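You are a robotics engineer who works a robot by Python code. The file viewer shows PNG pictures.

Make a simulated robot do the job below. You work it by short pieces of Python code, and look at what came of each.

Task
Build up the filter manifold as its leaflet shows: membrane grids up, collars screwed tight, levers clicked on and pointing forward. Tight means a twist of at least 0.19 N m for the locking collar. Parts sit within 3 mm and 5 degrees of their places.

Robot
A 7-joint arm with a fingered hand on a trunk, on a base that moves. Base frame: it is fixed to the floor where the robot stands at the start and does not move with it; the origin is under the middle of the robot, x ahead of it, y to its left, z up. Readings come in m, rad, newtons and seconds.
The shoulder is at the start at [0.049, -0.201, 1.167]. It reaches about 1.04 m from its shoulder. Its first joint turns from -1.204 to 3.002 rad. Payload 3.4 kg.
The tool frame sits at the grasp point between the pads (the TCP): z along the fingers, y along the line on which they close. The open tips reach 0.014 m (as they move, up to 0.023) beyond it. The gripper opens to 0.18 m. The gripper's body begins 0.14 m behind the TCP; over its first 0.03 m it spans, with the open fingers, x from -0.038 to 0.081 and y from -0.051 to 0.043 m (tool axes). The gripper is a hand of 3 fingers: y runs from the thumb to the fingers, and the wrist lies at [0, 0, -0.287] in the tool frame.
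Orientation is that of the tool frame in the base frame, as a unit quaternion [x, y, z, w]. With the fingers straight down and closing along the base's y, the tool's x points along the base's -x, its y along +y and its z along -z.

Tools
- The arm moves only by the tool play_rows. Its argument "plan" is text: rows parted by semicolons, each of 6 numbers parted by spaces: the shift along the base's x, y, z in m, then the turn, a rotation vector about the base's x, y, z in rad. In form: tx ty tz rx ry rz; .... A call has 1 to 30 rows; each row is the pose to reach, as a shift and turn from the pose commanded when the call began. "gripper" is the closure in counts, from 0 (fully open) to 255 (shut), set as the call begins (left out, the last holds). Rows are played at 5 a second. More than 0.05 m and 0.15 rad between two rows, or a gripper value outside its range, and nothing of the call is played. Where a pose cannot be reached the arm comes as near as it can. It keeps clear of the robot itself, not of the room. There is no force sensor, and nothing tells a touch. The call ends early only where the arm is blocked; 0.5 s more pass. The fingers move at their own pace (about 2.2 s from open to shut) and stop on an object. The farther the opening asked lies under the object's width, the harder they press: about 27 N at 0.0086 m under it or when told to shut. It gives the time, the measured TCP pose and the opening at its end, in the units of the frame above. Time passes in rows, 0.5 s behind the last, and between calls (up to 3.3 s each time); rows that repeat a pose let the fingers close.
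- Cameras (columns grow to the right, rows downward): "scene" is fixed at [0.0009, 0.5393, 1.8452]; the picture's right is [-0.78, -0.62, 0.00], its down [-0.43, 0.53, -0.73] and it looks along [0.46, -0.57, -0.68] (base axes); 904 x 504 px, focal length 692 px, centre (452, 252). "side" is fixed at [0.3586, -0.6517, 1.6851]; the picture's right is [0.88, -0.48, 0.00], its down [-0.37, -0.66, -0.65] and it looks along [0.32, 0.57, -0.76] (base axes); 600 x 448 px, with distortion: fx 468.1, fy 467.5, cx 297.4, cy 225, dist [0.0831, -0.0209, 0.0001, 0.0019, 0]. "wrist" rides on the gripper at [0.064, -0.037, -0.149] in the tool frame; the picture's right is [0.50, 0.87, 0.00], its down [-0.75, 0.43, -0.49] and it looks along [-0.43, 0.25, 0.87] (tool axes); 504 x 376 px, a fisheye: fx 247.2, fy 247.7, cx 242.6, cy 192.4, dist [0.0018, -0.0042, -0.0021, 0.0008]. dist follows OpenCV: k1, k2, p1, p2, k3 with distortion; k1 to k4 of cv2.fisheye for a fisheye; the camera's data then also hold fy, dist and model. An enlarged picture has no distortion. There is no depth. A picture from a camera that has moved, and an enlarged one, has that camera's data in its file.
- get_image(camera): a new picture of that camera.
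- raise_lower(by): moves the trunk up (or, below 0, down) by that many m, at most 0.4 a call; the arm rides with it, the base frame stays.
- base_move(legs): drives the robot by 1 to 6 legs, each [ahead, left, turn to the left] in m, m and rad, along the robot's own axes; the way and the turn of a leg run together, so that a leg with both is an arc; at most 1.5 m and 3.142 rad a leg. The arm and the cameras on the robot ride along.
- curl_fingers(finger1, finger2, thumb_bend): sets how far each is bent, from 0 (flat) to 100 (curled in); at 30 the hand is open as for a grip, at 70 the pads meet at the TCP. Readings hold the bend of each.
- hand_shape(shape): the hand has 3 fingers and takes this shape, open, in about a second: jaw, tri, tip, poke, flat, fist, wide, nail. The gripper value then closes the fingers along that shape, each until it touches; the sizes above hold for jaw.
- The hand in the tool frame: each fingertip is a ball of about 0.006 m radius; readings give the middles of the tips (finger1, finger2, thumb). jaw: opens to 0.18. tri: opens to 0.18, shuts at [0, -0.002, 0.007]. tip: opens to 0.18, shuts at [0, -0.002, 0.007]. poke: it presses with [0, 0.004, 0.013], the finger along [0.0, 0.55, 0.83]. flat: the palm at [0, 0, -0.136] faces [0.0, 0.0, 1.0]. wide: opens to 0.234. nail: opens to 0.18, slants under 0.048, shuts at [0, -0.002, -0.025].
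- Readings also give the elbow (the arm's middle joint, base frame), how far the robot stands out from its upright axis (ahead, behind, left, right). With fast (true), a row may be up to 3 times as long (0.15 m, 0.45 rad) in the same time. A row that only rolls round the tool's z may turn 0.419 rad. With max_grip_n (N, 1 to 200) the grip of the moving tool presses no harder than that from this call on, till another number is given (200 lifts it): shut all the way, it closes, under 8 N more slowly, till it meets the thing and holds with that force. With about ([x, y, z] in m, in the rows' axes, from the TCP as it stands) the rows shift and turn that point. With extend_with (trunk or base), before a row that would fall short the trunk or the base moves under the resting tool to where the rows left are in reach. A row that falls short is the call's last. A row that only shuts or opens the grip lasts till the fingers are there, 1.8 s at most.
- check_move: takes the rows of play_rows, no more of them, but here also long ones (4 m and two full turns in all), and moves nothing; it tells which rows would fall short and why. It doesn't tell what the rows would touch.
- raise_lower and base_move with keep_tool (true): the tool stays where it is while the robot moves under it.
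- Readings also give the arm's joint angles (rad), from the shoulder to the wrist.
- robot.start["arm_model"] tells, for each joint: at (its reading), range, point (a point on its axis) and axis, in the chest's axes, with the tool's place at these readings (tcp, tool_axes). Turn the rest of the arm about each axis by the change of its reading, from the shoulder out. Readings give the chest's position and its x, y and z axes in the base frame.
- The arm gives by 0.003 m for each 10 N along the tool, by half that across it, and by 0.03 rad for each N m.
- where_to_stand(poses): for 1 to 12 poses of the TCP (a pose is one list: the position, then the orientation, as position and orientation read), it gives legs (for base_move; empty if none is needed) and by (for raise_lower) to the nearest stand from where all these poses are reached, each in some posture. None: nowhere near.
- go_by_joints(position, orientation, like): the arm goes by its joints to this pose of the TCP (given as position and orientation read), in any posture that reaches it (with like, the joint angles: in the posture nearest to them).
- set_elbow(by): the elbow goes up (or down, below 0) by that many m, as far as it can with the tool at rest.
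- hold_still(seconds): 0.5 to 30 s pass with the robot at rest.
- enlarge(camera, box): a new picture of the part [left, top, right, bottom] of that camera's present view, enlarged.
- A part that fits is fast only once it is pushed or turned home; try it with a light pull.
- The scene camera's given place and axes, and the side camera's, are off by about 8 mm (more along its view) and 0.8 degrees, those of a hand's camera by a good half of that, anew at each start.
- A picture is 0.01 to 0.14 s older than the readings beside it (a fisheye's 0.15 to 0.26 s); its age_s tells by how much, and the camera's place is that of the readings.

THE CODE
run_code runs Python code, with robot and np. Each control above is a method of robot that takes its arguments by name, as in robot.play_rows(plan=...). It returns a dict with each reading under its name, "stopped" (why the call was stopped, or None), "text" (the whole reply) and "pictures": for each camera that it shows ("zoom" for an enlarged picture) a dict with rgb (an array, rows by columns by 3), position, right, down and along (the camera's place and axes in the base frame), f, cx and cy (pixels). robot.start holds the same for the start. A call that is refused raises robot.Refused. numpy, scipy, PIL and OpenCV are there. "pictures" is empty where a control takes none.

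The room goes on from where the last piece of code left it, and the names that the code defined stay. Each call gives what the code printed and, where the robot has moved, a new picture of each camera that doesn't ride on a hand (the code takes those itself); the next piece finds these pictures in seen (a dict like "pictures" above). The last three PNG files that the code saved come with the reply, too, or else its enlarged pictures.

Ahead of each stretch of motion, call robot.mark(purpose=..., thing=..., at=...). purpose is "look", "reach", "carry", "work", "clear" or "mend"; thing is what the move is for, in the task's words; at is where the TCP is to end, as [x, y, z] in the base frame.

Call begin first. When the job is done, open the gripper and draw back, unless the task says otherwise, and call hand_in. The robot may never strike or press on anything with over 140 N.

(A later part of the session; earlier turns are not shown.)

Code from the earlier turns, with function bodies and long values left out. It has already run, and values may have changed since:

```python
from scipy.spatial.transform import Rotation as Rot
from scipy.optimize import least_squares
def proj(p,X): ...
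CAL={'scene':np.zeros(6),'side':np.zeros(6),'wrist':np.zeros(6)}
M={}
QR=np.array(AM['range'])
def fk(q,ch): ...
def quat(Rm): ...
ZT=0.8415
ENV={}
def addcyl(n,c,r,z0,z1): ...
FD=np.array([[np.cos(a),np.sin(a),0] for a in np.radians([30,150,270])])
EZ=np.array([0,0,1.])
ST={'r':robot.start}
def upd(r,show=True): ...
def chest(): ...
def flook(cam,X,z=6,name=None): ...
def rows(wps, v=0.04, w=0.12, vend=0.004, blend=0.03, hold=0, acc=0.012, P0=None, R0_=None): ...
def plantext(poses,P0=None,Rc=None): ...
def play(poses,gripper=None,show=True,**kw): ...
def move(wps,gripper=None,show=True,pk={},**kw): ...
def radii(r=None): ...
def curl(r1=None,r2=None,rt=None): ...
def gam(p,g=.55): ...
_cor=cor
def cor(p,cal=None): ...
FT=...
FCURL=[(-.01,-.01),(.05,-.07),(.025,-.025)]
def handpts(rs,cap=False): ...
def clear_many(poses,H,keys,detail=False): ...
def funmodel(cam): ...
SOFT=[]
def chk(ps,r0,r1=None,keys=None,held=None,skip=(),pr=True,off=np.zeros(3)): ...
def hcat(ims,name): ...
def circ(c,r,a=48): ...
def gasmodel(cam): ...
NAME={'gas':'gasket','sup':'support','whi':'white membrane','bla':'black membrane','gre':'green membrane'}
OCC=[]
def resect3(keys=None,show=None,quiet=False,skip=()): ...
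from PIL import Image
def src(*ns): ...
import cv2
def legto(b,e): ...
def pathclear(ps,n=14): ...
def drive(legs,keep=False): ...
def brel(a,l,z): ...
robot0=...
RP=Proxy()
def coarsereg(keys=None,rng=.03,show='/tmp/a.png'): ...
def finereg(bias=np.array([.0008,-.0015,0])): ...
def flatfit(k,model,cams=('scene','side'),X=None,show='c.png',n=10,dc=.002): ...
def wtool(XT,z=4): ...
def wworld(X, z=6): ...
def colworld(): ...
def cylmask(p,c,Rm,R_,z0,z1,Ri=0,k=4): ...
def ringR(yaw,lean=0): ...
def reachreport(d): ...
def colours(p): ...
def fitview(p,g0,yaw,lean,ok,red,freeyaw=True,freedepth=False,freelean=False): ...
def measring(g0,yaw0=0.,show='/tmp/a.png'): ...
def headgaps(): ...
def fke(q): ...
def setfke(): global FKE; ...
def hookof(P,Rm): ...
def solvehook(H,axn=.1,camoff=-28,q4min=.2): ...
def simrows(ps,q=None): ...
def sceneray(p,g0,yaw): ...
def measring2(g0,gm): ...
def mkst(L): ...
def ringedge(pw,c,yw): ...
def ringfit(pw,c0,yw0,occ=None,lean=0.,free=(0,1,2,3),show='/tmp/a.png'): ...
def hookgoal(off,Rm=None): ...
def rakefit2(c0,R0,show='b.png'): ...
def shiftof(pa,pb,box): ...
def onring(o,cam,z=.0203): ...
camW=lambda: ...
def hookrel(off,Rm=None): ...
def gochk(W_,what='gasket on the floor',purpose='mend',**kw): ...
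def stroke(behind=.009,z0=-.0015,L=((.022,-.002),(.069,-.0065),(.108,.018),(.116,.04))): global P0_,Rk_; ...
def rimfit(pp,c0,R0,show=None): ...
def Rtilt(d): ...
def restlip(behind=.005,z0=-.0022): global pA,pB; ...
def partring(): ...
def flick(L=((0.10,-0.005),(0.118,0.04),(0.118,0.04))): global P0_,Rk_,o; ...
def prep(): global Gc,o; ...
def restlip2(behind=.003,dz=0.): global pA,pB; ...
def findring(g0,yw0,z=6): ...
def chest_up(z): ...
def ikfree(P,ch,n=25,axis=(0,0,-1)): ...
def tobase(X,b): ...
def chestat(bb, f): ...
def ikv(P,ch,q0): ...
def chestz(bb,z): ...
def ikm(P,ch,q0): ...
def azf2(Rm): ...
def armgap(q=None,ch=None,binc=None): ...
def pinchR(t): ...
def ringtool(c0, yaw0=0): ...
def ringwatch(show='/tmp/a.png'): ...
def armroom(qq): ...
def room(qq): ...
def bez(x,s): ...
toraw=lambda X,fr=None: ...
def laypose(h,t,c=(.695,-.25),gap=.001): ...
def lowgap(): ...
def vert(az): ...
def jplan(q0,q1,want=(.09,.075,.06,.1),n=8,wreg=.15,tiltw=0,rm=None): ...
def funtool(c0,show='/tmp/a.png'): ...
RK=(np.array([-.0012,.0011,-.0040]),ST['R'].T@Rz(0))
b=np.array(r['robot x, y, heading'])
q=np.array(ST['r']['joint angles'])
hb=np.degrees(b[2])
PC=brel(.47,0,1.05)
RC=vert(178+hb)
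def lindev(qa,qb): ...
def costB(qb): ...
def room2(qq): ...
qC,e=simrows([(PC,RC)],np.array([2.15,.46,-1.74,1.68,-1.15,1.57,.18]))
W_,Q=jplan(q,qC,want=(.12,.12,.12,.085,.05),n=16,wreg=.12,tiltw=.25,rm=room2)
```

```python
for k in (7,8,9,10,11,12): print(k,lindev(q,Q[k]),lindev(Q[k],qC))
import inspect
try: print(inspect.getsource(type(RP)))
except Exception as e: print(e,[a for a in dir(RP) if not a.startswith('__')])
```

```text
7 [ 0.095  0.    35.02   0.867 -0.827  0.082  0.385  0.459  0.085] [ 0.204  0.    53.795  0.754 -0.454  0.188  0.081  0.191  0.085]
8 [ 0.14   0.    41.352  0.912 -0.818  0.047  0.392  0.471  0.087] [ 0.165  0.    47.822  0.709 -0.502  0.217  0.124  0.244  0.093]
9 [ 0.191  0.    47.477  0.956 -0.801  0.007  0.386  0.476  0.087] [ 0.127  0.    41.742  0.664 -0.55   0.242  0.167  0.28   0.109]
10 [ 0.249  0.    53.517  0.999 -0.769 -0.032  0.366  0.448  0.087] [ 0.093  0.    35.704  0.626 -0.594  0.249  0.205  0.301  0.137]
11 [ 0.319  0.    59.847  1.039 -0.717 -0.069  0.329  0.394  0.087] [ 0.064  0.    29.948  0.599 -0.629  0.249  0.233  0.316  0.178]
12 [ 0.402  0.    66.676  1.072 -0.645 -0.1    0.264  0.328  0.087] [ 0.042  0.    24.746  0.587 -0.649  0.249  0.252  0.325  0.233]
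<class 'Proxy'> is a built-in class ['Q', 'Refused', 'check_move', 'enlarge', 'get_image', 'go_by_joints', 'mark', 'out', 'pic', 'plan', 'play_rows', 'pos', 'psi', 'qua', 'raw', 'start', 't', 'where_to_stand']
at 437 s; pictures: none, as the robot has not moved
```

```python
for i,k in ((3,9),(3,10),(4,10),(4,11)): print(i,k,lindev(q,Q[i]),lindev(Q[i],Q[k]))
def gojoints(qb,what,purpose='carry'):
    P_,R_=fke(qb);RP.mark(purpose=purpose,thing=what,at=[float(x) for x in P_])
    r=RP.go_by_joints(position=[float(x) for x in P_],orientation=[float(x) for x in quat(R_)],like=[float(x) for x in qb])
    ST['cP'],ST['cR']=P_,R_;upd(r);extra=[l for l in r['text'].split('\n') if not l.split(':')[0] in r]
    if extra: print(extra)
    return r
d1=lindev(q,Q[4])
if d1[5:].min()>.06:
    r=gojoints(Q[4],'funnel');q=np.array(r['joint angles']);print(armgap(),r['trunk travel left (down, up)'],lindev(q,Q[10]),lindev(q,Q[11]))
```

```text
3 9 [ 0.04   0.     8.493  0.748 -0.737  0.139  0.254  0.373  0.085] [ 0.12   0.    34.799  0.782 -0.737  0.177  0.254  0.379  0.085]
3 10 [ 0.04   0.     8.493  0.748 -0.737  0.139  0.254  0.373  0.085] [ 0.161  0.    39.599  0.815 -0.737  0.146  0.254  0.379  0.085]
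4 10 [ 0.043  0.    14.592  0.764 -0.773  0.134  0.286  0.399  0.087] [ 0.129  0.    37.235  0.778 -0.745  0.181  0.286  0.424  0.087]
4 11 [ 0.043  0.    14.592  0.764 -0.773  0.134  0.286  0.399  0.087] [ 0.17   0.    42.078  0.806 -0.692  0.155  0.286  0.404  0.087]
t 438.6 stop None P [ 0.623  -0.7667  0.4498] open 0.024 bend [63.0, 62.0, 63.0] q [1.06, 0.41, -1.95, 1.37, 0.75, -0.9, -0.58] | err mm [-0.7  0.3 -0.3] deg [ 0.1  -0.29  0.23]
bin 0.202 bench 0.083 elbow [ 0.36 -0.96  0.95] [-0.275, 0.267] [ 0.131  0.    37.657  0.779 -0.745  0.181  0.288  0.427  0.08 ] [ 0.173  0.    42.564  0.807 -0.692  0.154  0.288  0.404  0.08 ]
at 439 s; pictures: scene, side
```

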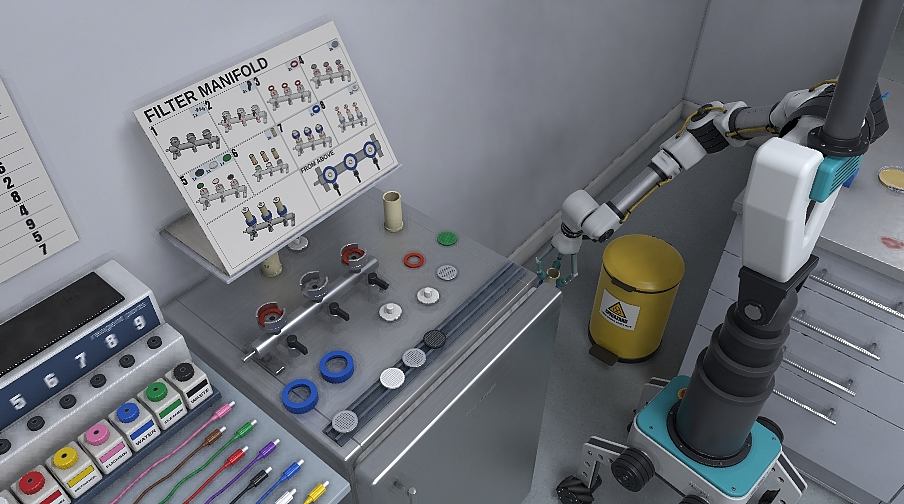

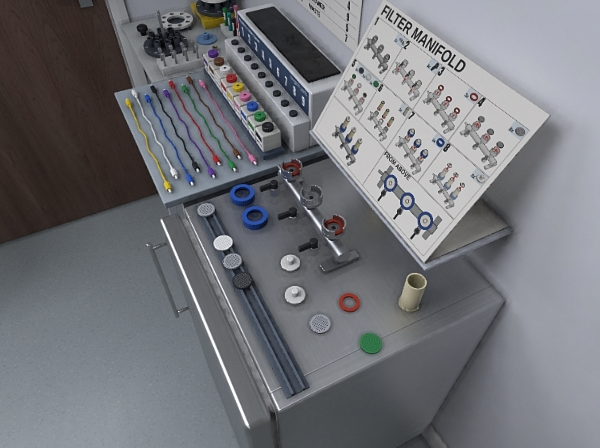

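```python
r=gojoints(Q[10],'funnel');q=np.array(r['joint angles']);print(armgap(),lindev(q,qC))
if q[5]>0 and lindev(q,qC)[5:].min()>.08:
    r=gojoints(qC,'funnel');print(armgap(),r['stands out'],r['trunk travel left (down, up)'])
print(rimfit(wtool(np.array([0,0,.005]),z=4.5),RK[0],ST['R'].T,show='/tmp/a.png'))
```

```text
Traceback (most recent call last):
  File "code346", line 1, in <module>
    r=gojoints(Q[10],'funnel');q=np.array(r['joint angles']);print(armgap(),lindev(q,qC))
  File "code345", line 4, in gojoints
    r=RP.go_by_joints(position=[float(x) for x in P_],orientation=[float(x) for x in quat(R_)],like=[float(x) for x in qb])
  File "code226", line 32, in go_by_joints
    def go_by_joints(s,position,orientation,**kw): return s.out(robot0.go_by_joints(position=s.pos(position),orientation=s.qua(orientation),**kw))
                                                                ~~~~~~~~~~~~~~~~~~~^^^^^^^^^^^^^^^^^^^^^^^^^^^^^^^^^^^^^^^^^^^^^^^^^^^^^^^^^^^^^^
Refused: it found no way there; nothing moved
at 439 s; pictures: scene, side
```

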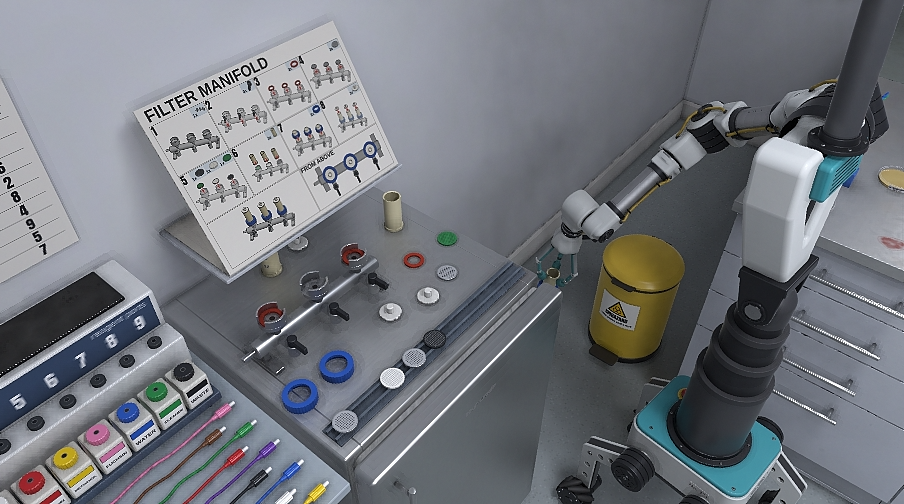

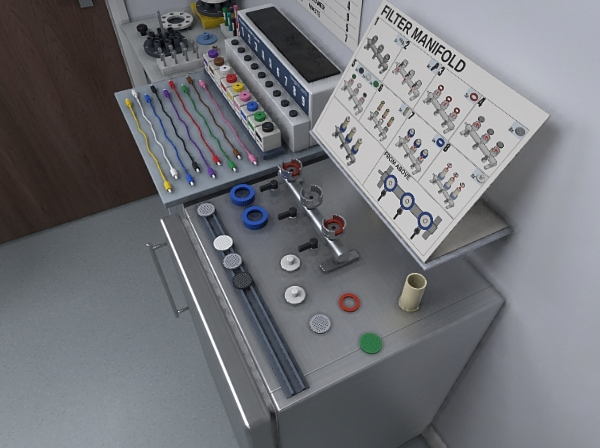

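```python
q=np.array(ST['r']['joint angles']);setfke()
cands=[np.array(c) for c in ([1.45,.6,-2.2,1.45,-.45,.45,-.15],[1.5,.55,-2.1,1.55,-.3,.5,-.15],Q[9],Q[11],[1.5,.5,-2.0,1.6,-.1,.4,-.3],[1.3,.45,-2.1,1.5,.3,.35,-.4])]
for c in cands:
    d=lindev(q,c);print(c.round(2),fke(c)[0].round(2),d)
    if d[5:].min()<.07 or d[0]>.18: continue
    try: r=gojoints(c,'funnel');print(armgap());break
    except robot0.Refused as e: print('refused:',e)
```

```text
[ 1.45  0.6  -2.2   1.45 -0.45  0.45 -0.15] [ 0.61 -0.63  0.67] [ 0.131  0.    48.376  0.796 -0.551  0.167  0.175  0.303  0.08 ]
t 441.7 stop None P [ 0.6133 -0.6259  0.6666] open 0.0236 bend [63.0, 63.0, 63.0] q [1.44, 0.6, -2.18, 1.45, -0.48, 0.45, -0.13] | err mm [ 0.3 -0.6  0.5] deg [0.04 0.12 0.03]
bin 0.397 bench 0.183 elbow [ 0.38 -1.03  1.07]
at 442 s; pictures: scene, side
```

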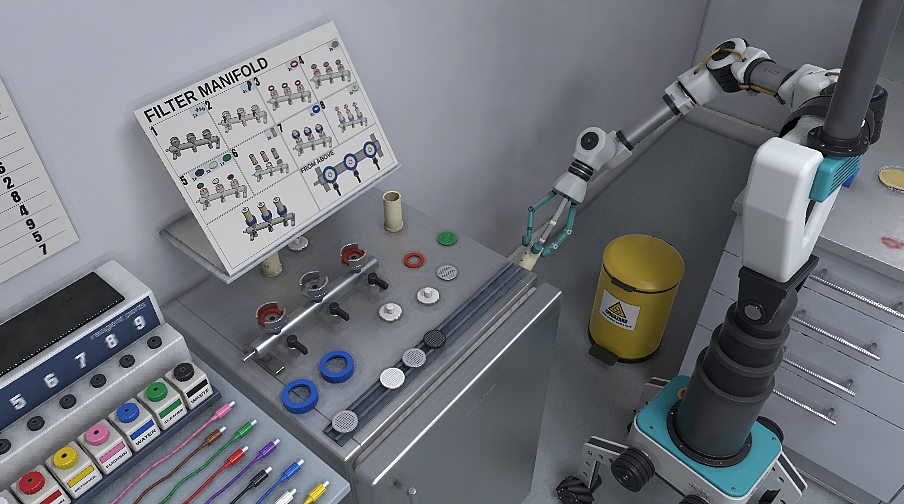

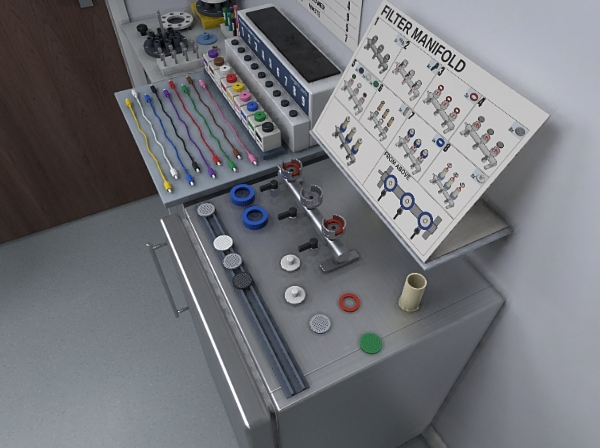

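```python
q=np.array(ST['r']['joint angles']);setfke();d=lindev(q,qC);print(d,[room2(q+(qC-q)*s).round(2) for s in (.2,.4,.6)])
ps_=rows([(PC,RC)],v=.045,w=.14);qq,e=simrows(ps_);print(len(ps_),qq.round(2),e,RP.check_move(plan=plantext(ps_))['text'][:60])
if qq[5]>0 and e<.01:
    ok=gochk([(PC,RC)],what='funnel',purpose='carry',v=.045,w=.14);print(armgap(),ST['r']['stands out'],ST['r']['trunk travel left (down, up)'])
print(rimfit(wtool(np.array([0,0,.005]),z=4.5),RK[0],ST['R'].T,show='/tmp/a.png'))
```

```text
[ 0.067  0.    45.367  0.621 -0.516  0.262  0.134  0.267  0.178] [array([0.27, 0.1 , 0.27, 0.22, 0.25]), array([0.26, 0.1 , 0.27, 0.25, 0.22]), array([0.28, 0.12, 0.28, 0.27, 0.19])]
13 [ 2.54  0.33 -2.27  1.73 -0.77  1.22 -0.06] 0.00011781238659684892 every row is in reach
fingertips at the last pose, as now be
t 445.2 stop None P [ 0.5367 -0.6535  1.0506] open 0.0233 bend [63.0, 62.0, 63.0] q [2.4, 0.39, -2.09, 1.7, -0.92, 1.34, 0.04] | err mm [0.9 0.1 0.6] deg [-0.    0.   -0.26]
bin 0.751 bench 0.254 elbow [ 0.35 -0.95  1.4 ] [0.582, 0.283, 0.26, 0.405] [-0.275, 0.267]
(array([-1.55,  0.59, -5.36]), 44, np.float64(0.71))
at 445 s; pictures: scene, side, a.png
```

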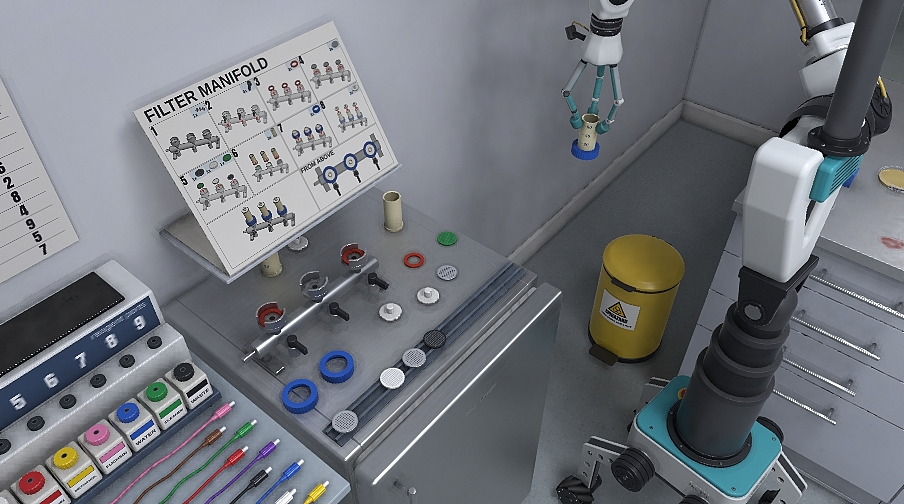

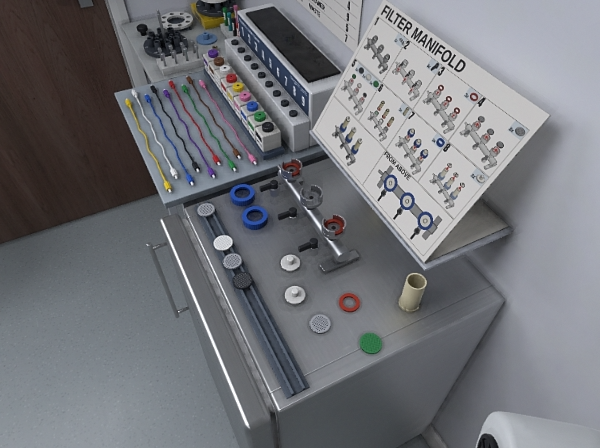

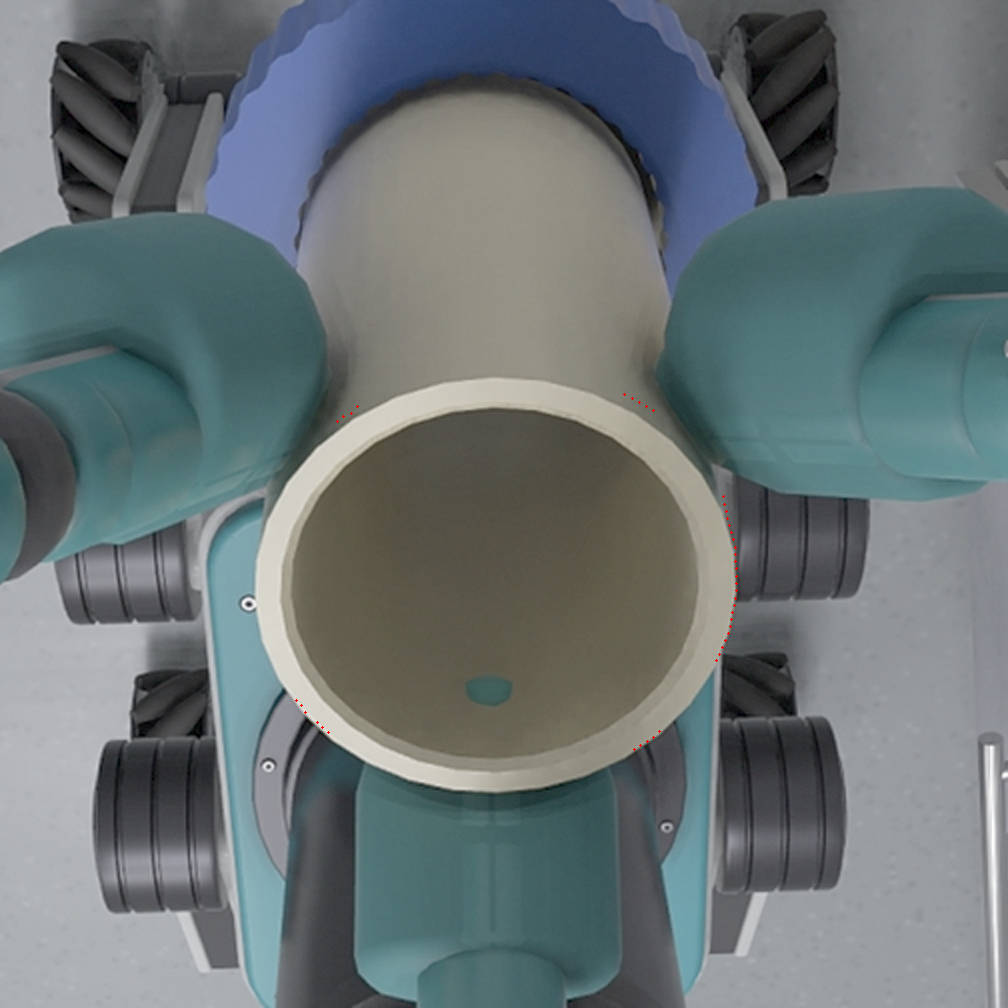

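```python
b=np.array(ST['r']['robot x, y, heading']);w1=np.array([.08,-.17,0.]);w2=np.array([.12,-.056,0.])
print([c.round(3) for c in pathclear([b,w1,w2],10)])
RP.mark(purpose='carry',thing='funnel',at=[.59,-.056,1.05])
r=drive([legto(b,w1),legto(w1,w2)])
```

```text
[array([0.031, 0.058, 0.056, 0.058, 0.061, 0.064, 0.068, 0.073, 0.079, 0.074]), array([0.074, 0.07 , 0.066, 0.062, 0.058, 0.054, 0.05 , 0.046, 0.042, 0.038])]
t 449.3 stop None P [ 0.5879 -0.048   1.0496] open 0.0233 bend [63.0, 62.0, 63.0] q [2.4, 0.39, -2.09, 1.71, -0.92, 1.34, 0.04]
[0.1184, -0.0525, 0.0044] [0.582, 0.279, 0.269, 0.404] [0.4499, -0.3716, 1.3998] [-0.276, 0.266] [0.1501, -0.0566, 1.1688]
at 449 s; pictures: scene, side
```

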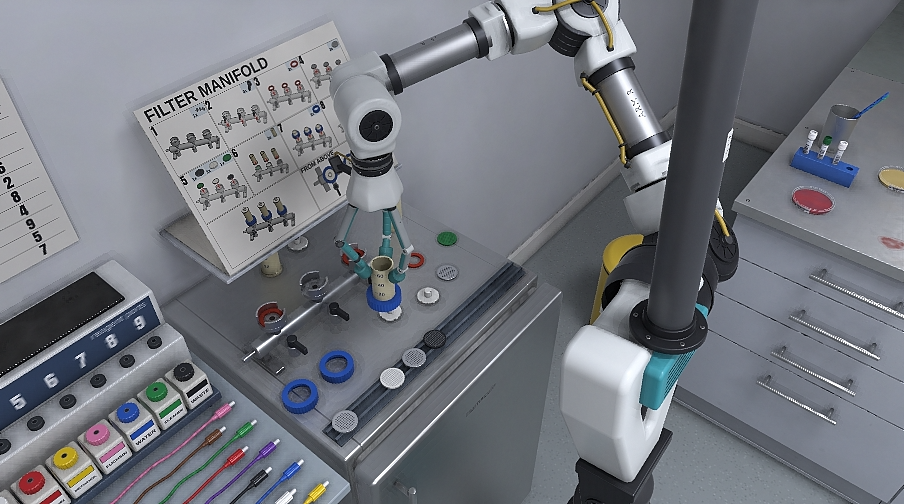

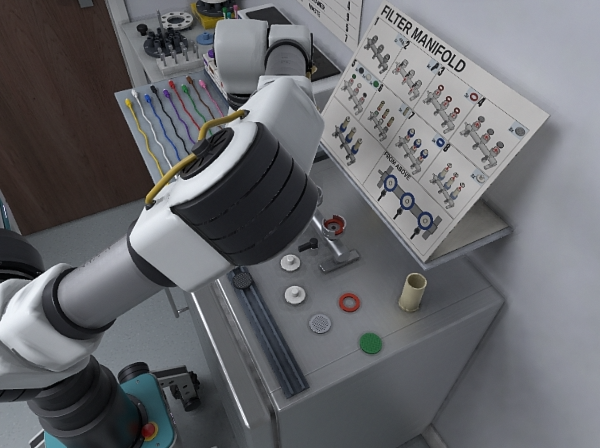

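```python
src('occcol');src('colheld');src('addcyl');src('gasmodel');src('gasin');print(NAME,SOFT)
coarsereg(show='/tmp/a.png');finereg()
M['gas3']=(np.array([.693,-.245,ZT+.0042]),.02115)
X=flatfit('gas3',gasmodel,cams=('side',),show='c.png',dc=.003)
```

```text
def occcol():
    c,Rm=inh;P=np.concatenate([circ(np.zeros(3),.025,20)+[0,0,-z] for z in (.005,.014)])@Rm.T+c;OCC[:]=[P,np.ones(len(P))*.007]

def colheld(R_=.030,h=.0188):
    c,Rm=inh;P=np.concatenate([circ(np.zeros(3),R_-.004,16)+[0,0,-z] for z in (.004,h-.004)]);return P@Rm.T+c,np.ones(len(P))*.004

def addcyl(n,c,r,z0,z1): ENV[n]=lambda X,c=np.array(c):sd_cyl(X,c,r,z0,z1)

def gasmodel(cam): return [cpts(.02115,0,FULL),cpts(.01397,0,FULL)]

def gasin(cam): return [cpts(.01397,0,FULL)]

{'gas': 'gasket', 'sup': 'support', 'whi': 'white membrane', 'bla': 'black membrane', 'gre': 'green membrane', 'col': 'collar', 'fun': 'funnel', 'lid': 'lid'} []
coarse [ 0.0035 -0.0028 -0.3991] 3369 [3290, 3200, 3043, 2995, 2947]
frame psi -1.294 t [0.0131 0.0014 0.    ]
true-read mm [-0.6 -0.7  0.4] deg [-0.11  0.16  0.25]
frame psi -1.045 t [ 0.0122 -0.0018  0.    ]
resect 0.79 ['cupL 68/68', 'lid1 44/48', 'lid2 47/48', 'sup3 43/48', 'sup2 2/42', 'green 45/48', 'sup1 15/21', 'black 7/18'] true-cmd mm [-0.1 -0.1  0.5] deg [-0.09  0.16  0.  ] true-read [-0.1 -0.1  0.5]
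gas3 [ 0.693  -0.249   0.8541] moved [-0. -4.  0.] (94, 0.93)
at 449 s; pictures: a.png, r.png, c.png
```

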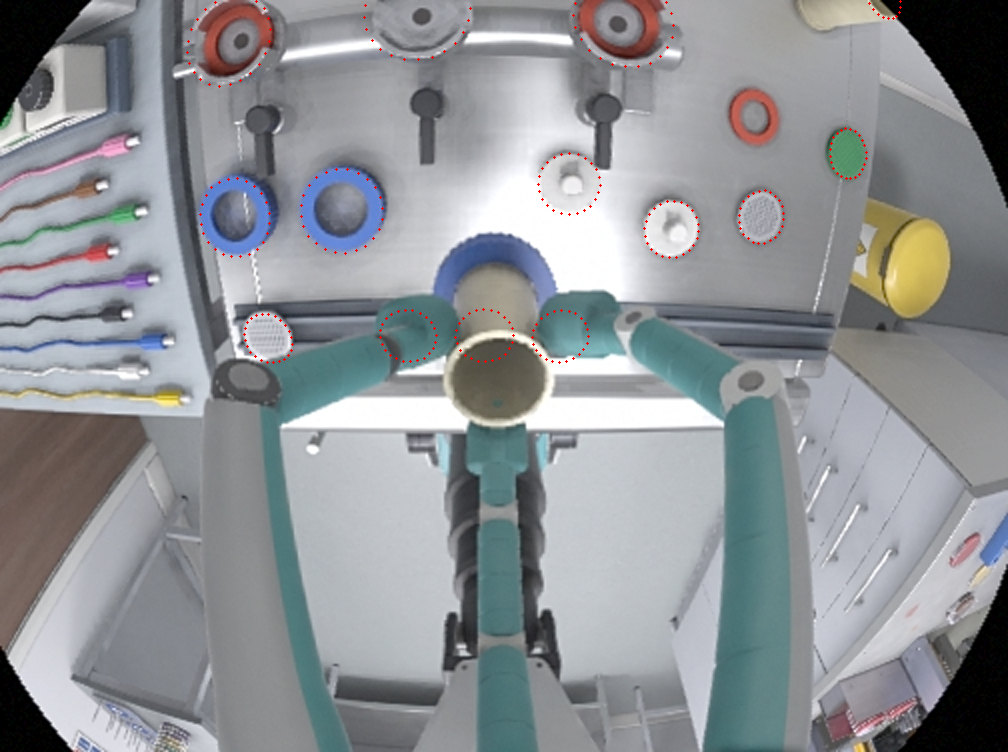

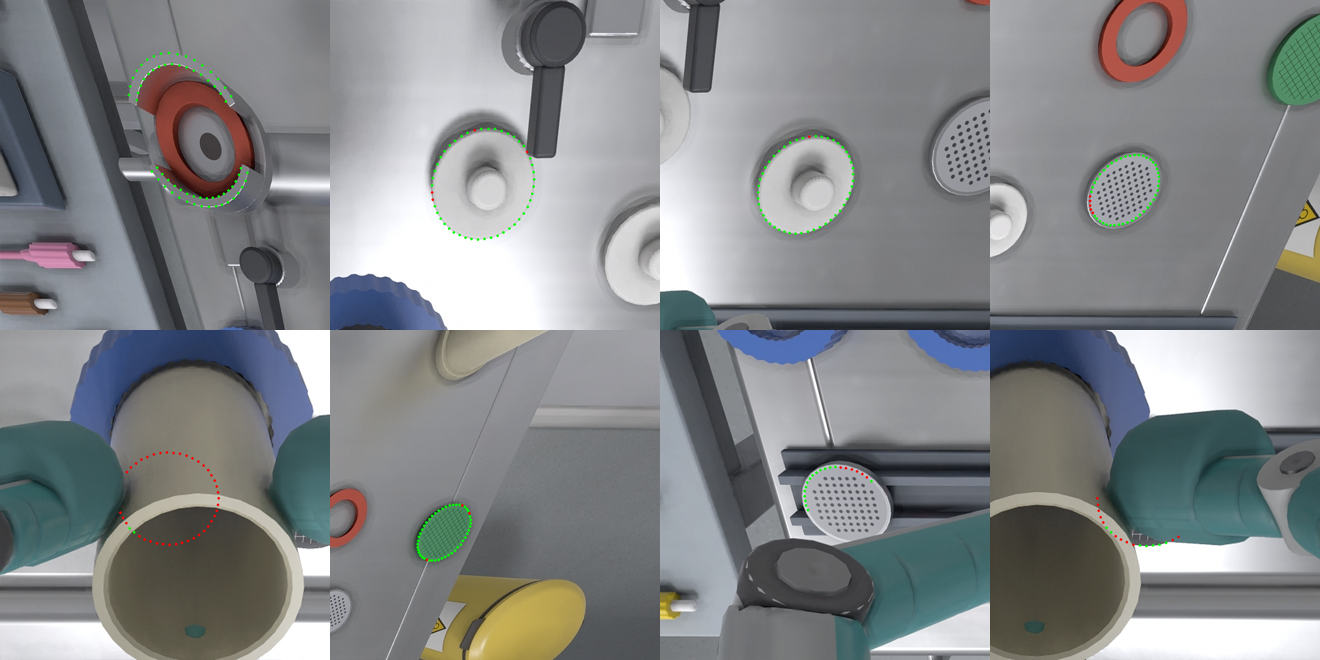

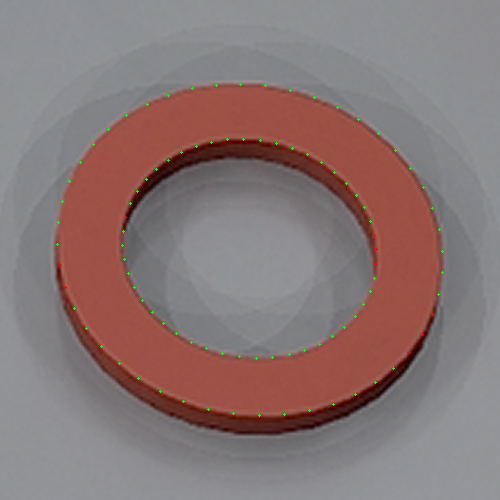

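```python
M['gas3']=(X.copy(),.02115);addcyl('gas3',X,.0212,ZT,ZT+.0042)
o5=rakefit2(np.array([-.002,.0008,-.0052]),ST['R'].T);RK=o5[:2];inh=RK
def funheld(collar=True):
    c,Rm=inh;P=[circ(np.zeros(3),.015,12)+[0,0,-z] for z in (.02,.04,.06)]+[circ(np.zeros(3),.0172,14)+[0,0,-.0785]]
    if collar: P+=[circ(np.zeros(3),.026,18)+[0,0,-z] for z in (.0737,.0845)]
    P=np.concatenate(P);return P@Rm.T+c,np.ones(len(P))*.004
def occheld(collar=True):
    h=funheld(collar);OCC[:]=[h[0],np.ones(len(h[0]))*.009]
occheld();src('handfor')
tgt=np.array([.605,-.032,ZT+.0825+.0015])
def upright(Rc=None):
    Rc=ST['cR'] if Rc is None else Rc;ax=Rc@inh[1][:,2];v_=np.cross(ax,[0,0,1.]);return Rot.from_rotvec(v_).as_matrix()@Rc
Rs_=upright(vert(178));Ps_=tgt-Rs_@inh[0];print(np.degrees(Rs_[:2,2]).round(2))
ps_=rows([(Ps_+[0,0,.07],Rs_),(Ps_,Rs_)],v=.025,acc=.01,vend=.002);chk(ps_,.023,held=funheld(),skip=('table',))
```

```text
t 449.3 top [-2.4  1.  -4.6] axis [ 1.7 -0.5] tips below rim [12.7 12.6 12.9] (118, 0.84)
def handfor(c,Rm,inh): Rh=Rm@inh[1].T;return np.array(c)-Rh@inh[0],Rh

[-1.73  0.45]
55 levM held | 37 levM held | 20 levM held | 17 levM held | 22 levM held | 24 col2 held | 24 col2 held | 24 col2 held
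at 449 s; pictures: b.png
```

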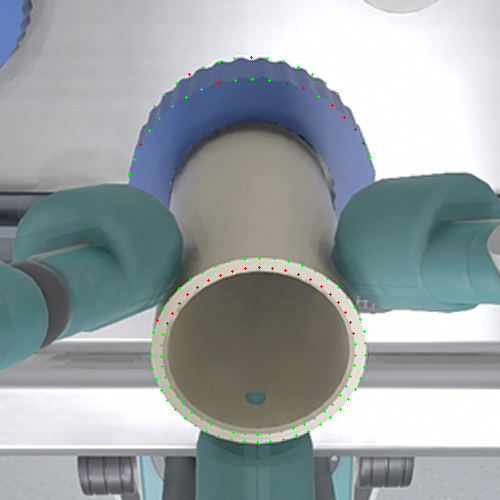

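```python
RP.mark(purpose='carry',thing='funnel',at=[float(x) for x in Ps_]);play(ps_)
resect3();top=ST['tP']+ST['tR']@inh[0];print('bottom over table mm',(top[2]-.0825-ZT)*1000,top.round(4))
hcat([gam(flook('scene',top-[0,0,.04],6),.8),gam(wtool(np.array([0,0,.03]),3),.7)],'/tmp/a.png')
```

```text
t 451.8 stop None P [ 0.6085 -0.0342  0.9315] open 0.0233 bend [63.0, 62.0, 63.0] q [2.22, 0.31, -2.17, 1.69, -1.02, 1.16, 0.08] | err mm [ 1.  -1.8  2.4] deg [-0.07 -0.05 -0.01]
resect 0.93 ['lid1 42/48', 'white 46/48', 'lid2 46/48', 'black 41/48', 'sup3 47/48', 'sup2 21/21'] true-cmd mm [-0.3 -1.   0.3] deg [-0.08  0.08  0.08] true-read [-1.4  0.8 -2. ]
bottom over table mm 1.8353714493918316 [ 0.6047 -0.033   0.9342]
at 452 s; pictures: scene, side, a.png
```

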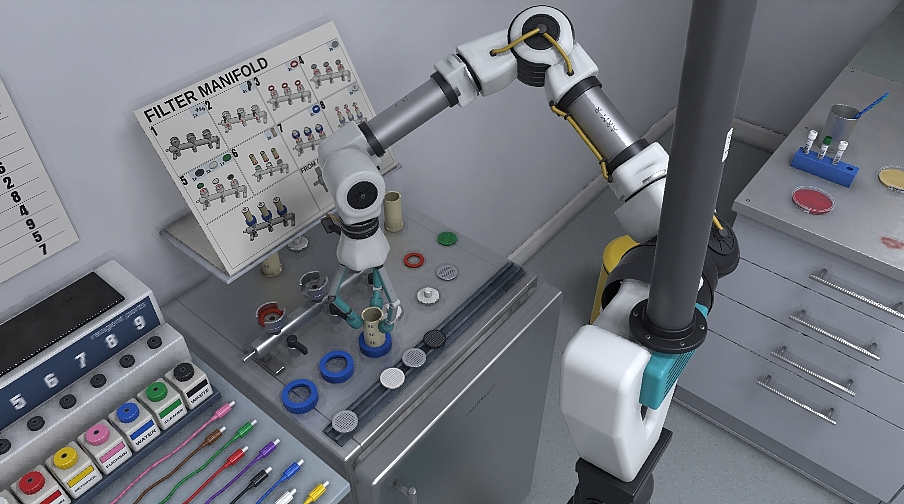

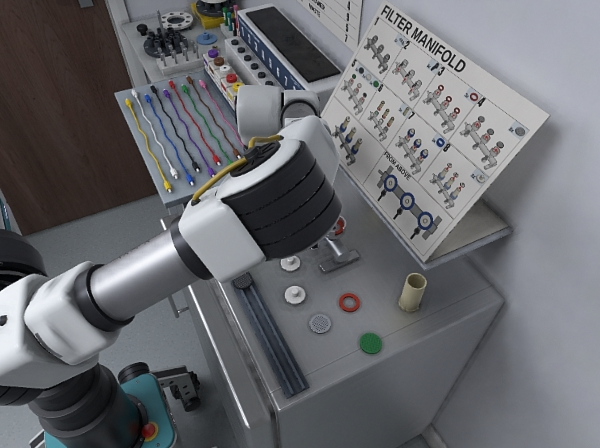

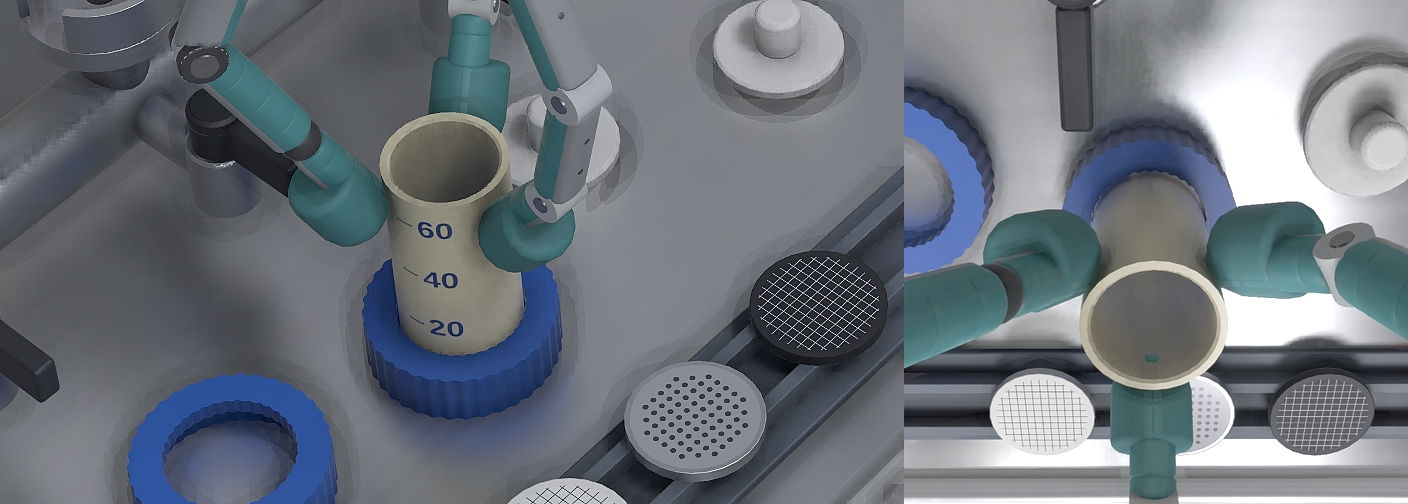

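```python
move([(ST['cP']+[0,0,-.0016],ST['cR'])],v=.003,acc=.003,vend=.002)
RP.mark(purpose='clear',thing='funnel',at=[float(x) for x in ST['cP']+[0,0,.05]])
curl(.03,.03,.03);OCC[:]=[]
M['fun1']=(np.array([.6047,-.033,ZT+.0825]),.019);X=flatfit('fun1',funmodel,cams=('wrist','scene'),show='c.png',n=4,dc=.001);M['fun1']=(X,.019)
addcyl('fun1',X,.0192,ZT,ZT+.0825);addcyl('col3',X,.030,ZT,ZT+.0188);M['col3']=(np.array([*X[:2],ZT+.0188]),.030)
Rg=vert(178);Hn=np.array([.635,-.225,.975])
print('open hand room',clear_many([(Hn,Rg)],handpts([.096]*3,True),list(ENV),True))
ps_=rows([(ST['cP']+[0,0,.05],ST['cR']),(Hn,Rg)],v=.04);m=chk(ps_,.031)
if m[0]>2:
    RP.mark(purpose='reach',thing='gasket',at=[float(x) for x in M['gas3'][0]]);play(ps_)
```

```text
t 452.2 stop None P [ 0.6091 -0.0345  0.929 ] open 0.0233 bend [63.0, 62.0, 63.0] q [2.22, 0.3, -2.17, 1.69, -1.02, 1.16, 0.08] | err mm [ 1.6 -2.1  1.5] deg [-0.1  -0.16 -0.01]
t 453.2 stop None P [ 0.6082 -0.0353  0.928 ] open 0.0396 bend [59.0, 59.0, 59.0] q [2.22, 0.31, -2.18, 1.69, -1.02, 1.15, 0.08] | err mm [ 0.7 -2.9  0.5] deg [-0.1  -0.16 -0.01]
{'finger1': 59.6, 'finger2': 59.6, 'thumb_bend': 59.6} (array([0.0318, 0.0324, 0.0311]), array([0.0071, 0.008 , 0.0075]))
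fun1 [ 0.6046 -0.0328  0.9323] moved [-0.1  0.2 -0. ] (68, 0.82)
open hand room [(18.2, 'cupR', 'cap2')]
3 fun1 f1c | 19 fun1 f1c | 32 fun1 f2c | 37 fun1 f2c | 50 levR f2c | 49 levR f2c | 61 cupR f2c | 65 cupR f2b | 69 cupR f2b | 71 cupR f2b
t 456.1 stop None P [ 0.6349 -0.2277  0.975 ] open 0.0393 bend [59.0, 59.0, 59.0] q [2.29, 0.76, -2.18, 1.76, -1.16, 1.37, -0.19] | err mm [-0.1 -2.7  0. ] deg [-0.08  0.14 -0.01]
at 456 s; pictures: scene, side, c.png
```

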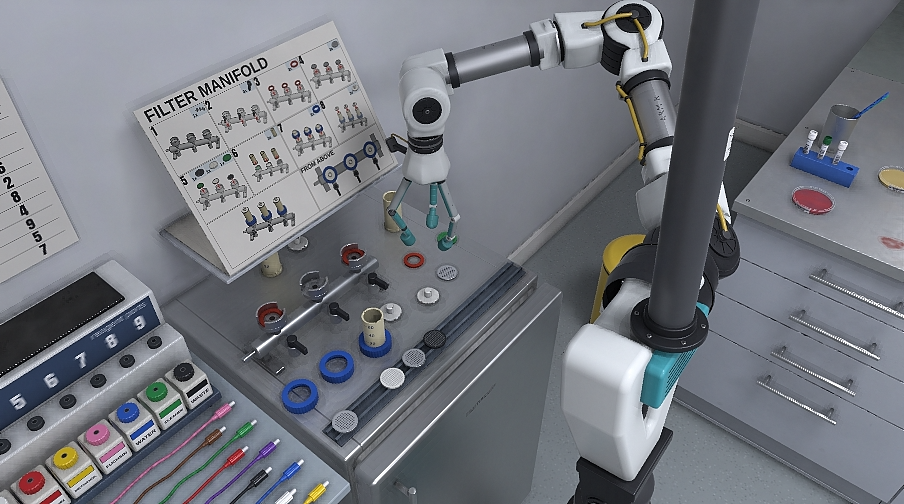

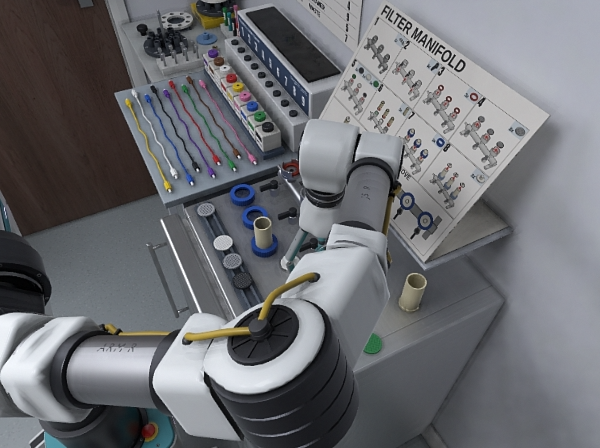

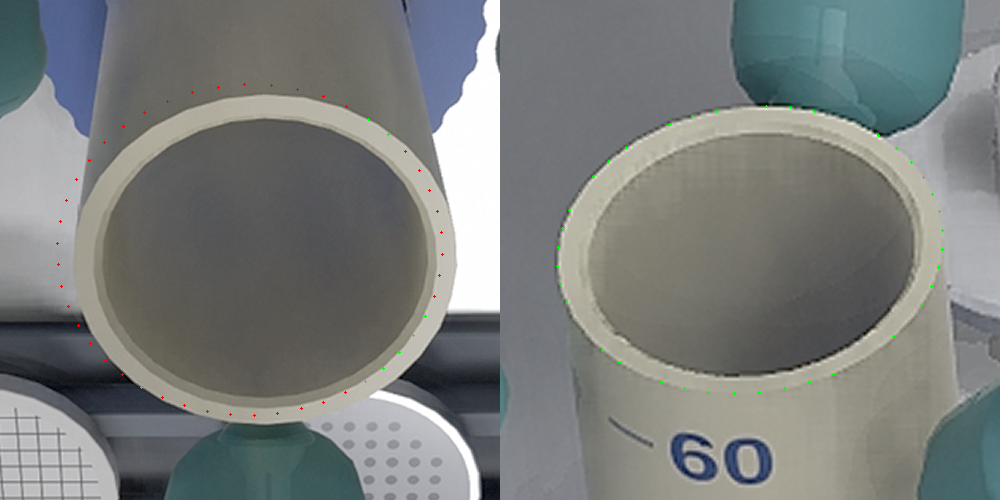

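```python
r=upd(RP.hand_shape(shape='nail'));print(r['fingertips'],r['opening'])
Hn2=np.array([.66,-.238,.955]);print(clear_many([(Hn2,Rg)],handpts([.06]*3,True),list(ENV),True))
ps_=[(ST['cP'],Rg)]*3+rows([(Hn2,Rg)],v=.008,acc=.004)
r=play(ps_,gripper=187);print(r['fingertips'],r['opening'],radii(),r['shape'])
def handpics(name='/tmp/a.png',z=5): hcat([gam(flook('scene',ST['P']+[0,0,.015],z),.8),gam(wtool(np.array([0,0,0.]),2.2),.7)],name)
handpics()
```

```text
t 457.0 stop None P [ 0.6349 -0.2277  0.975 ] open 0.1786 bend [30.0, 30.0, 31.0] q [2.29, 0.76, -2.18, 1.76, -1.16, 1.37, -0.19] | err mm [-0.1 -2.7  0. ] deg [-0.08  0.14 -0.01]
[[0.0828, 0.0483, 0.0086], [-0.083, 0.0479, 0.0077], [0.0003, -0.0941, 0.0066]] 0.1786
[(31.3, 'cupR', 'cap2')]
t 461.1 stop None P [ 0.6608 -0.24    0.956 ] open 0.0477 bend [64.0, 63.0, 48.0] q [2.24, 0.75, -2.18, 1.68, -1.18, 1.35, -0.25] | err mm [ 0.8 -2.   1. ] deg [-0.15  0.28 -0.01]
[[0.0256, 0.0152, -0.0254], [-0.0274, 0.0145, -0.0249], [0.0001, -0.0295, -0.0236]] 0.0477 (array([0.0298, 0.031 , 0.0295]), array([-0.0254, -0.0249, -0.0236])) nail
at 461 s; pictures: scene, side, a.png
```

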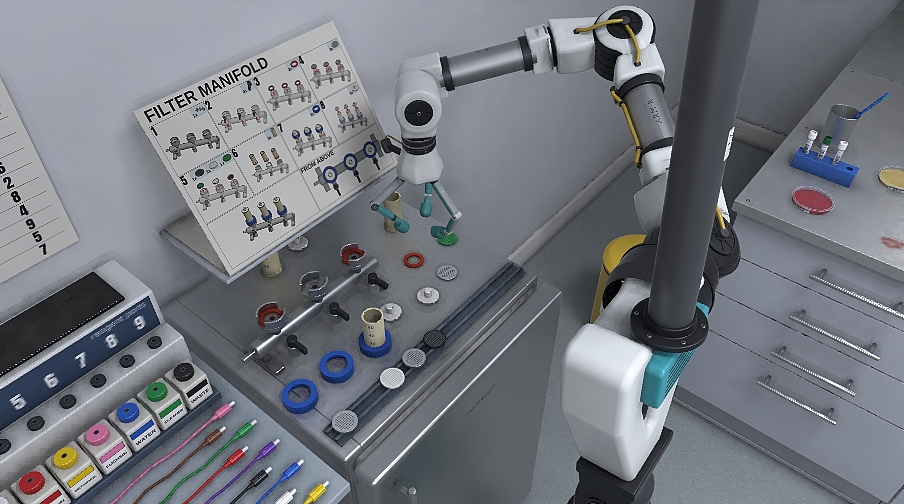

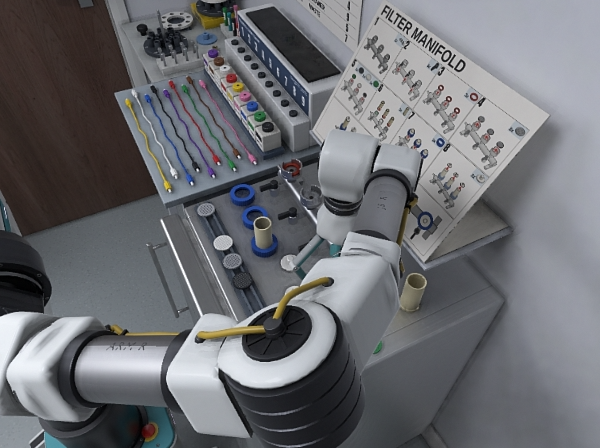

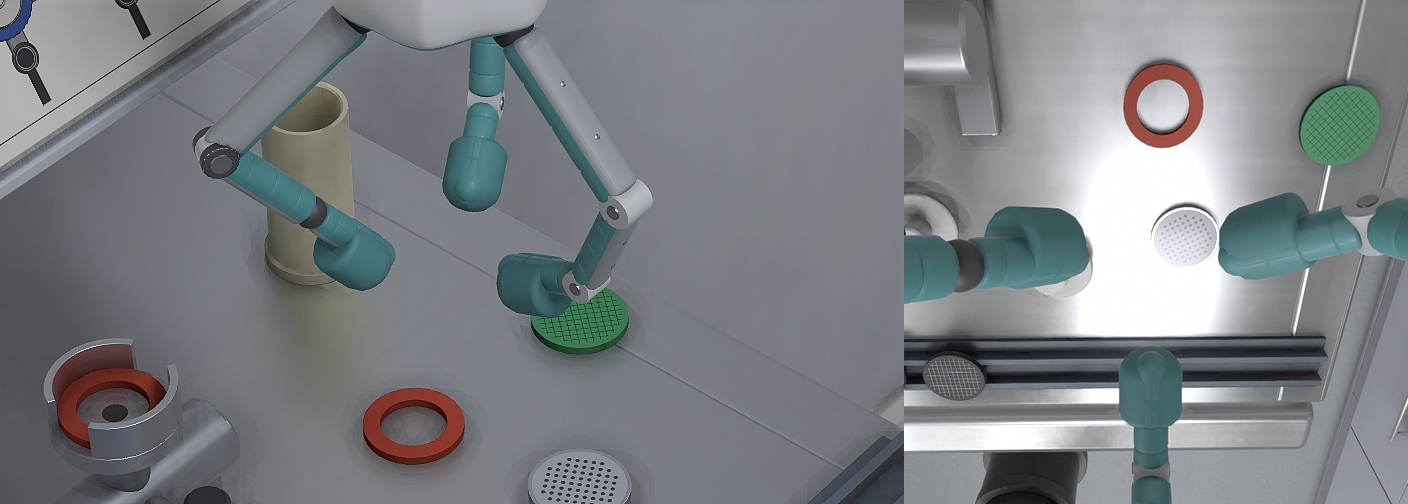

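```python
resect3();T=np.array(ST['r']['fingertips']);Tw=T@ST['tR'].T+ST['tP'];print(Tw.round(4))
ims=[]
for i in range(3):
    p=flook('scene',Tw[i],22);im=gam(p,.7).copy();pc=cor(p);u=proj(pc,Tw[i][None])[0];rr=.006*pc['f']/np.linalg.norm(pc['position']-Tw[i])
    cv2.circle(im,(int(u[0]),int(u[1])),int(rr),(255,0,0),1)
    for d,cn in (([0,0,-.02],(0,0,255)),(ST['tR']@FD[i]*-.02,(255,255,0))):
        v=proj(pc,(Tw[i]+np.array(d))[None])[0];cv2.line(im,(int(u[0]),int(u[1])),(int(v[0]),int(v[1])),cn,1)
    ims.append(im[:,200:704])
hcat(ims,'/tmp/a.png')
ims=[]
for i in range(3):
    p=wtool(T[i],6);im=gam(p,.7).copy();pc=_cor(p,CAL);u=proj(pc,T[i][None])[0];rr=.006*pc['f']/np.linalg.norm(pc['position']-T[i]);cv2.circle(im,(int(u[0]),int(u[1])),int(rr),(255,0,0),1);ims.append(im)
hcat(ims,'/tmp/b.png');print(FT,FCURL)
```

```text
resect 0.72 ['cupR 59/68', 'green 46/48', 'lid2 20/48', 'sup3 43/43', 'black 36/38', 'sup1 10/48', 'lid1 9/17'] true-cmd mm [-1.5 -0.2  0.4] deg [-0.37  0.39  0.1 ] true-read [-2.3  1.8 -0.6]
[[ 0.6723 -0.2645  0.9809]
 [ 0.6277 -0.2359  0.9805]
 [ 0.6743 -0.2131  0.9787]]
[[ 0.0067  0.007   0.054  -0.071   0.036  -0.02  ]
 [ 0.0225  0.007   0.0635 -0.0727  0.0508 -0.023 ]
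 [ 0.039   0.0065  0.0708 -0.0766  0.0622 -0.026 ]
 [ 0.07    0.007   0.077  -0.079   0.08   -0.028 ]
 [ 0.096   0.007   0.078  -0.079   0.094  -0.03  ]] [(-0.01, -0.01), (0.05, -0.07), (0.025, -0.025)]
at 461 s; pictures: a.png, b.png
```

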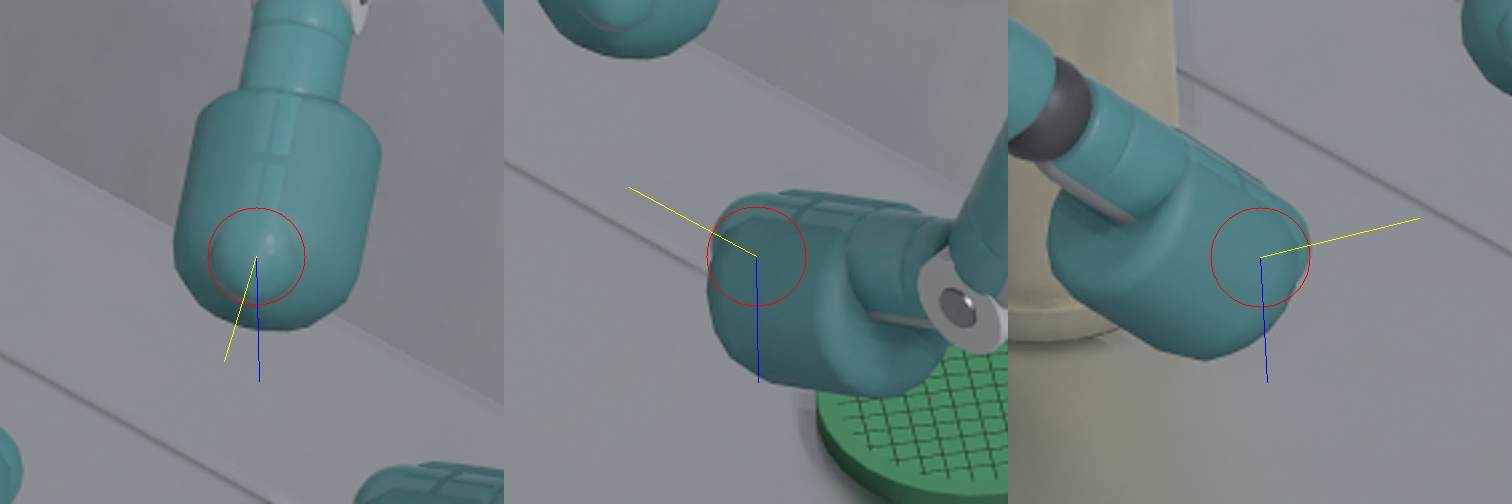

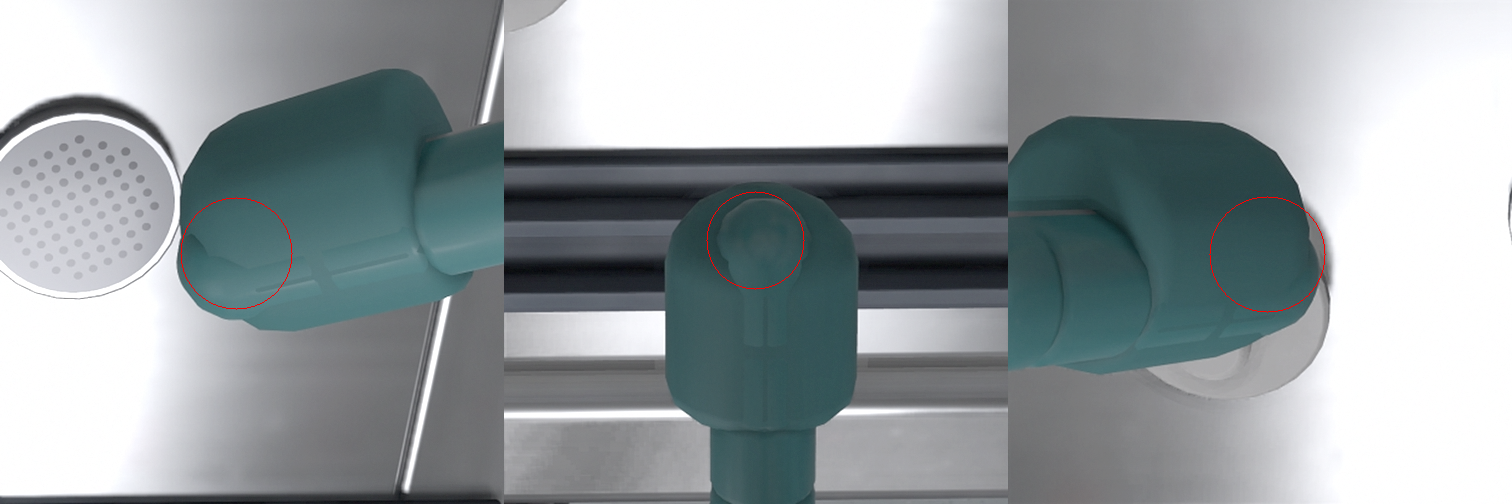

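```python
pN=flook('scene',ST['P']+[0,0,.06],5);pc=cor(pN);im=gam(pN,.8).copy()
def fp(i,v): return ST['tP']+ST['tR']@(FD[i]*v[0]+EZ*v[1])
for i in (1,2):
    for r_ in np.arange(.03,.111,.02):
        for z_ in np.arange(-.14,-.01,.02):
            u=proj(pc,fp(i,(r_,z_))[None])[0];cv2.circle(im,(int(u[0]),int(u[1])),1,(255,0,0),-1)
Image.fromarray(im).resize((1808,1008),Image.BICUBIC).save('/tmp/a.png')
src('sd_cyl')
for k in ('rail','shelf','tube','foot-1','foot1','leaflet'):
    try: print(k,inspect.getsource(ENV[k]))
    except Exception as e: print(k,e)
```

```text
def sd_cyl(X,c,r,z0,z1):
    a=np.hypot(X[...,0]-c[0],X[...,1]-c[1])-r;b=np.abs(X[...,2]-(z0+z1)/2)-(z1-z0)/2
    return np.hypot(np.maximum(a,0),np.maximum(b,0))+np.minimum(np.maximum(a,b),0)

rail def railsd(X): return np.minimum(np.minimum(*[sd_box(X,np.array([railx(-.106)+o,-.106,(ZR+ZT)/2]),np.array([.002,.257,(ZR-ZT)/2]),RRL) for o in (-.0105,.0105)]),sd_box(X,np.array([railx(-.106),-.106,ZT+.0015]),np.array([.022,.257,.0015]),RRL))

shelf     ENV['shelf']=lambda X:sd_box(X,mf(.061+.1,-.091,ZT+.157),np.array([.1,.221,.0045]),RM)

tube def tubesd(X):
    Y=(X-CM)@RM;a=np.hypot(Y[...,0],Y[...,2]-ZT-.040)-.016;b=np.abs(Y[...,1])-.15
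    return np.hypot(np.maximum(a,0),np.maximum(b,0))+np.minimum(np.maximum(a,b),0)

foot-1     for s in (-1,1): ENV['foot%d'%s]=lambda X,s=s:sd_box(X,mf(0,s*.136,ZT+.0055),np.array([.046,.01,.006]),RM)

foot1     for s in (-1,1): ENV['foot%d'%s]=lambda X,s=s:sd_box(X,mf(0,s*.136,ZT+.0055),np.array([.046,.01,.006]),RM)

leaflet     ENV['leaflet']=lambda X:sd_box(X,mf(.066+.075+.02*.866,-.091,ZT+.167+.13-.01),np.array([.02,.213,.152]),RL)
at 461 s; pictures: a.png
```

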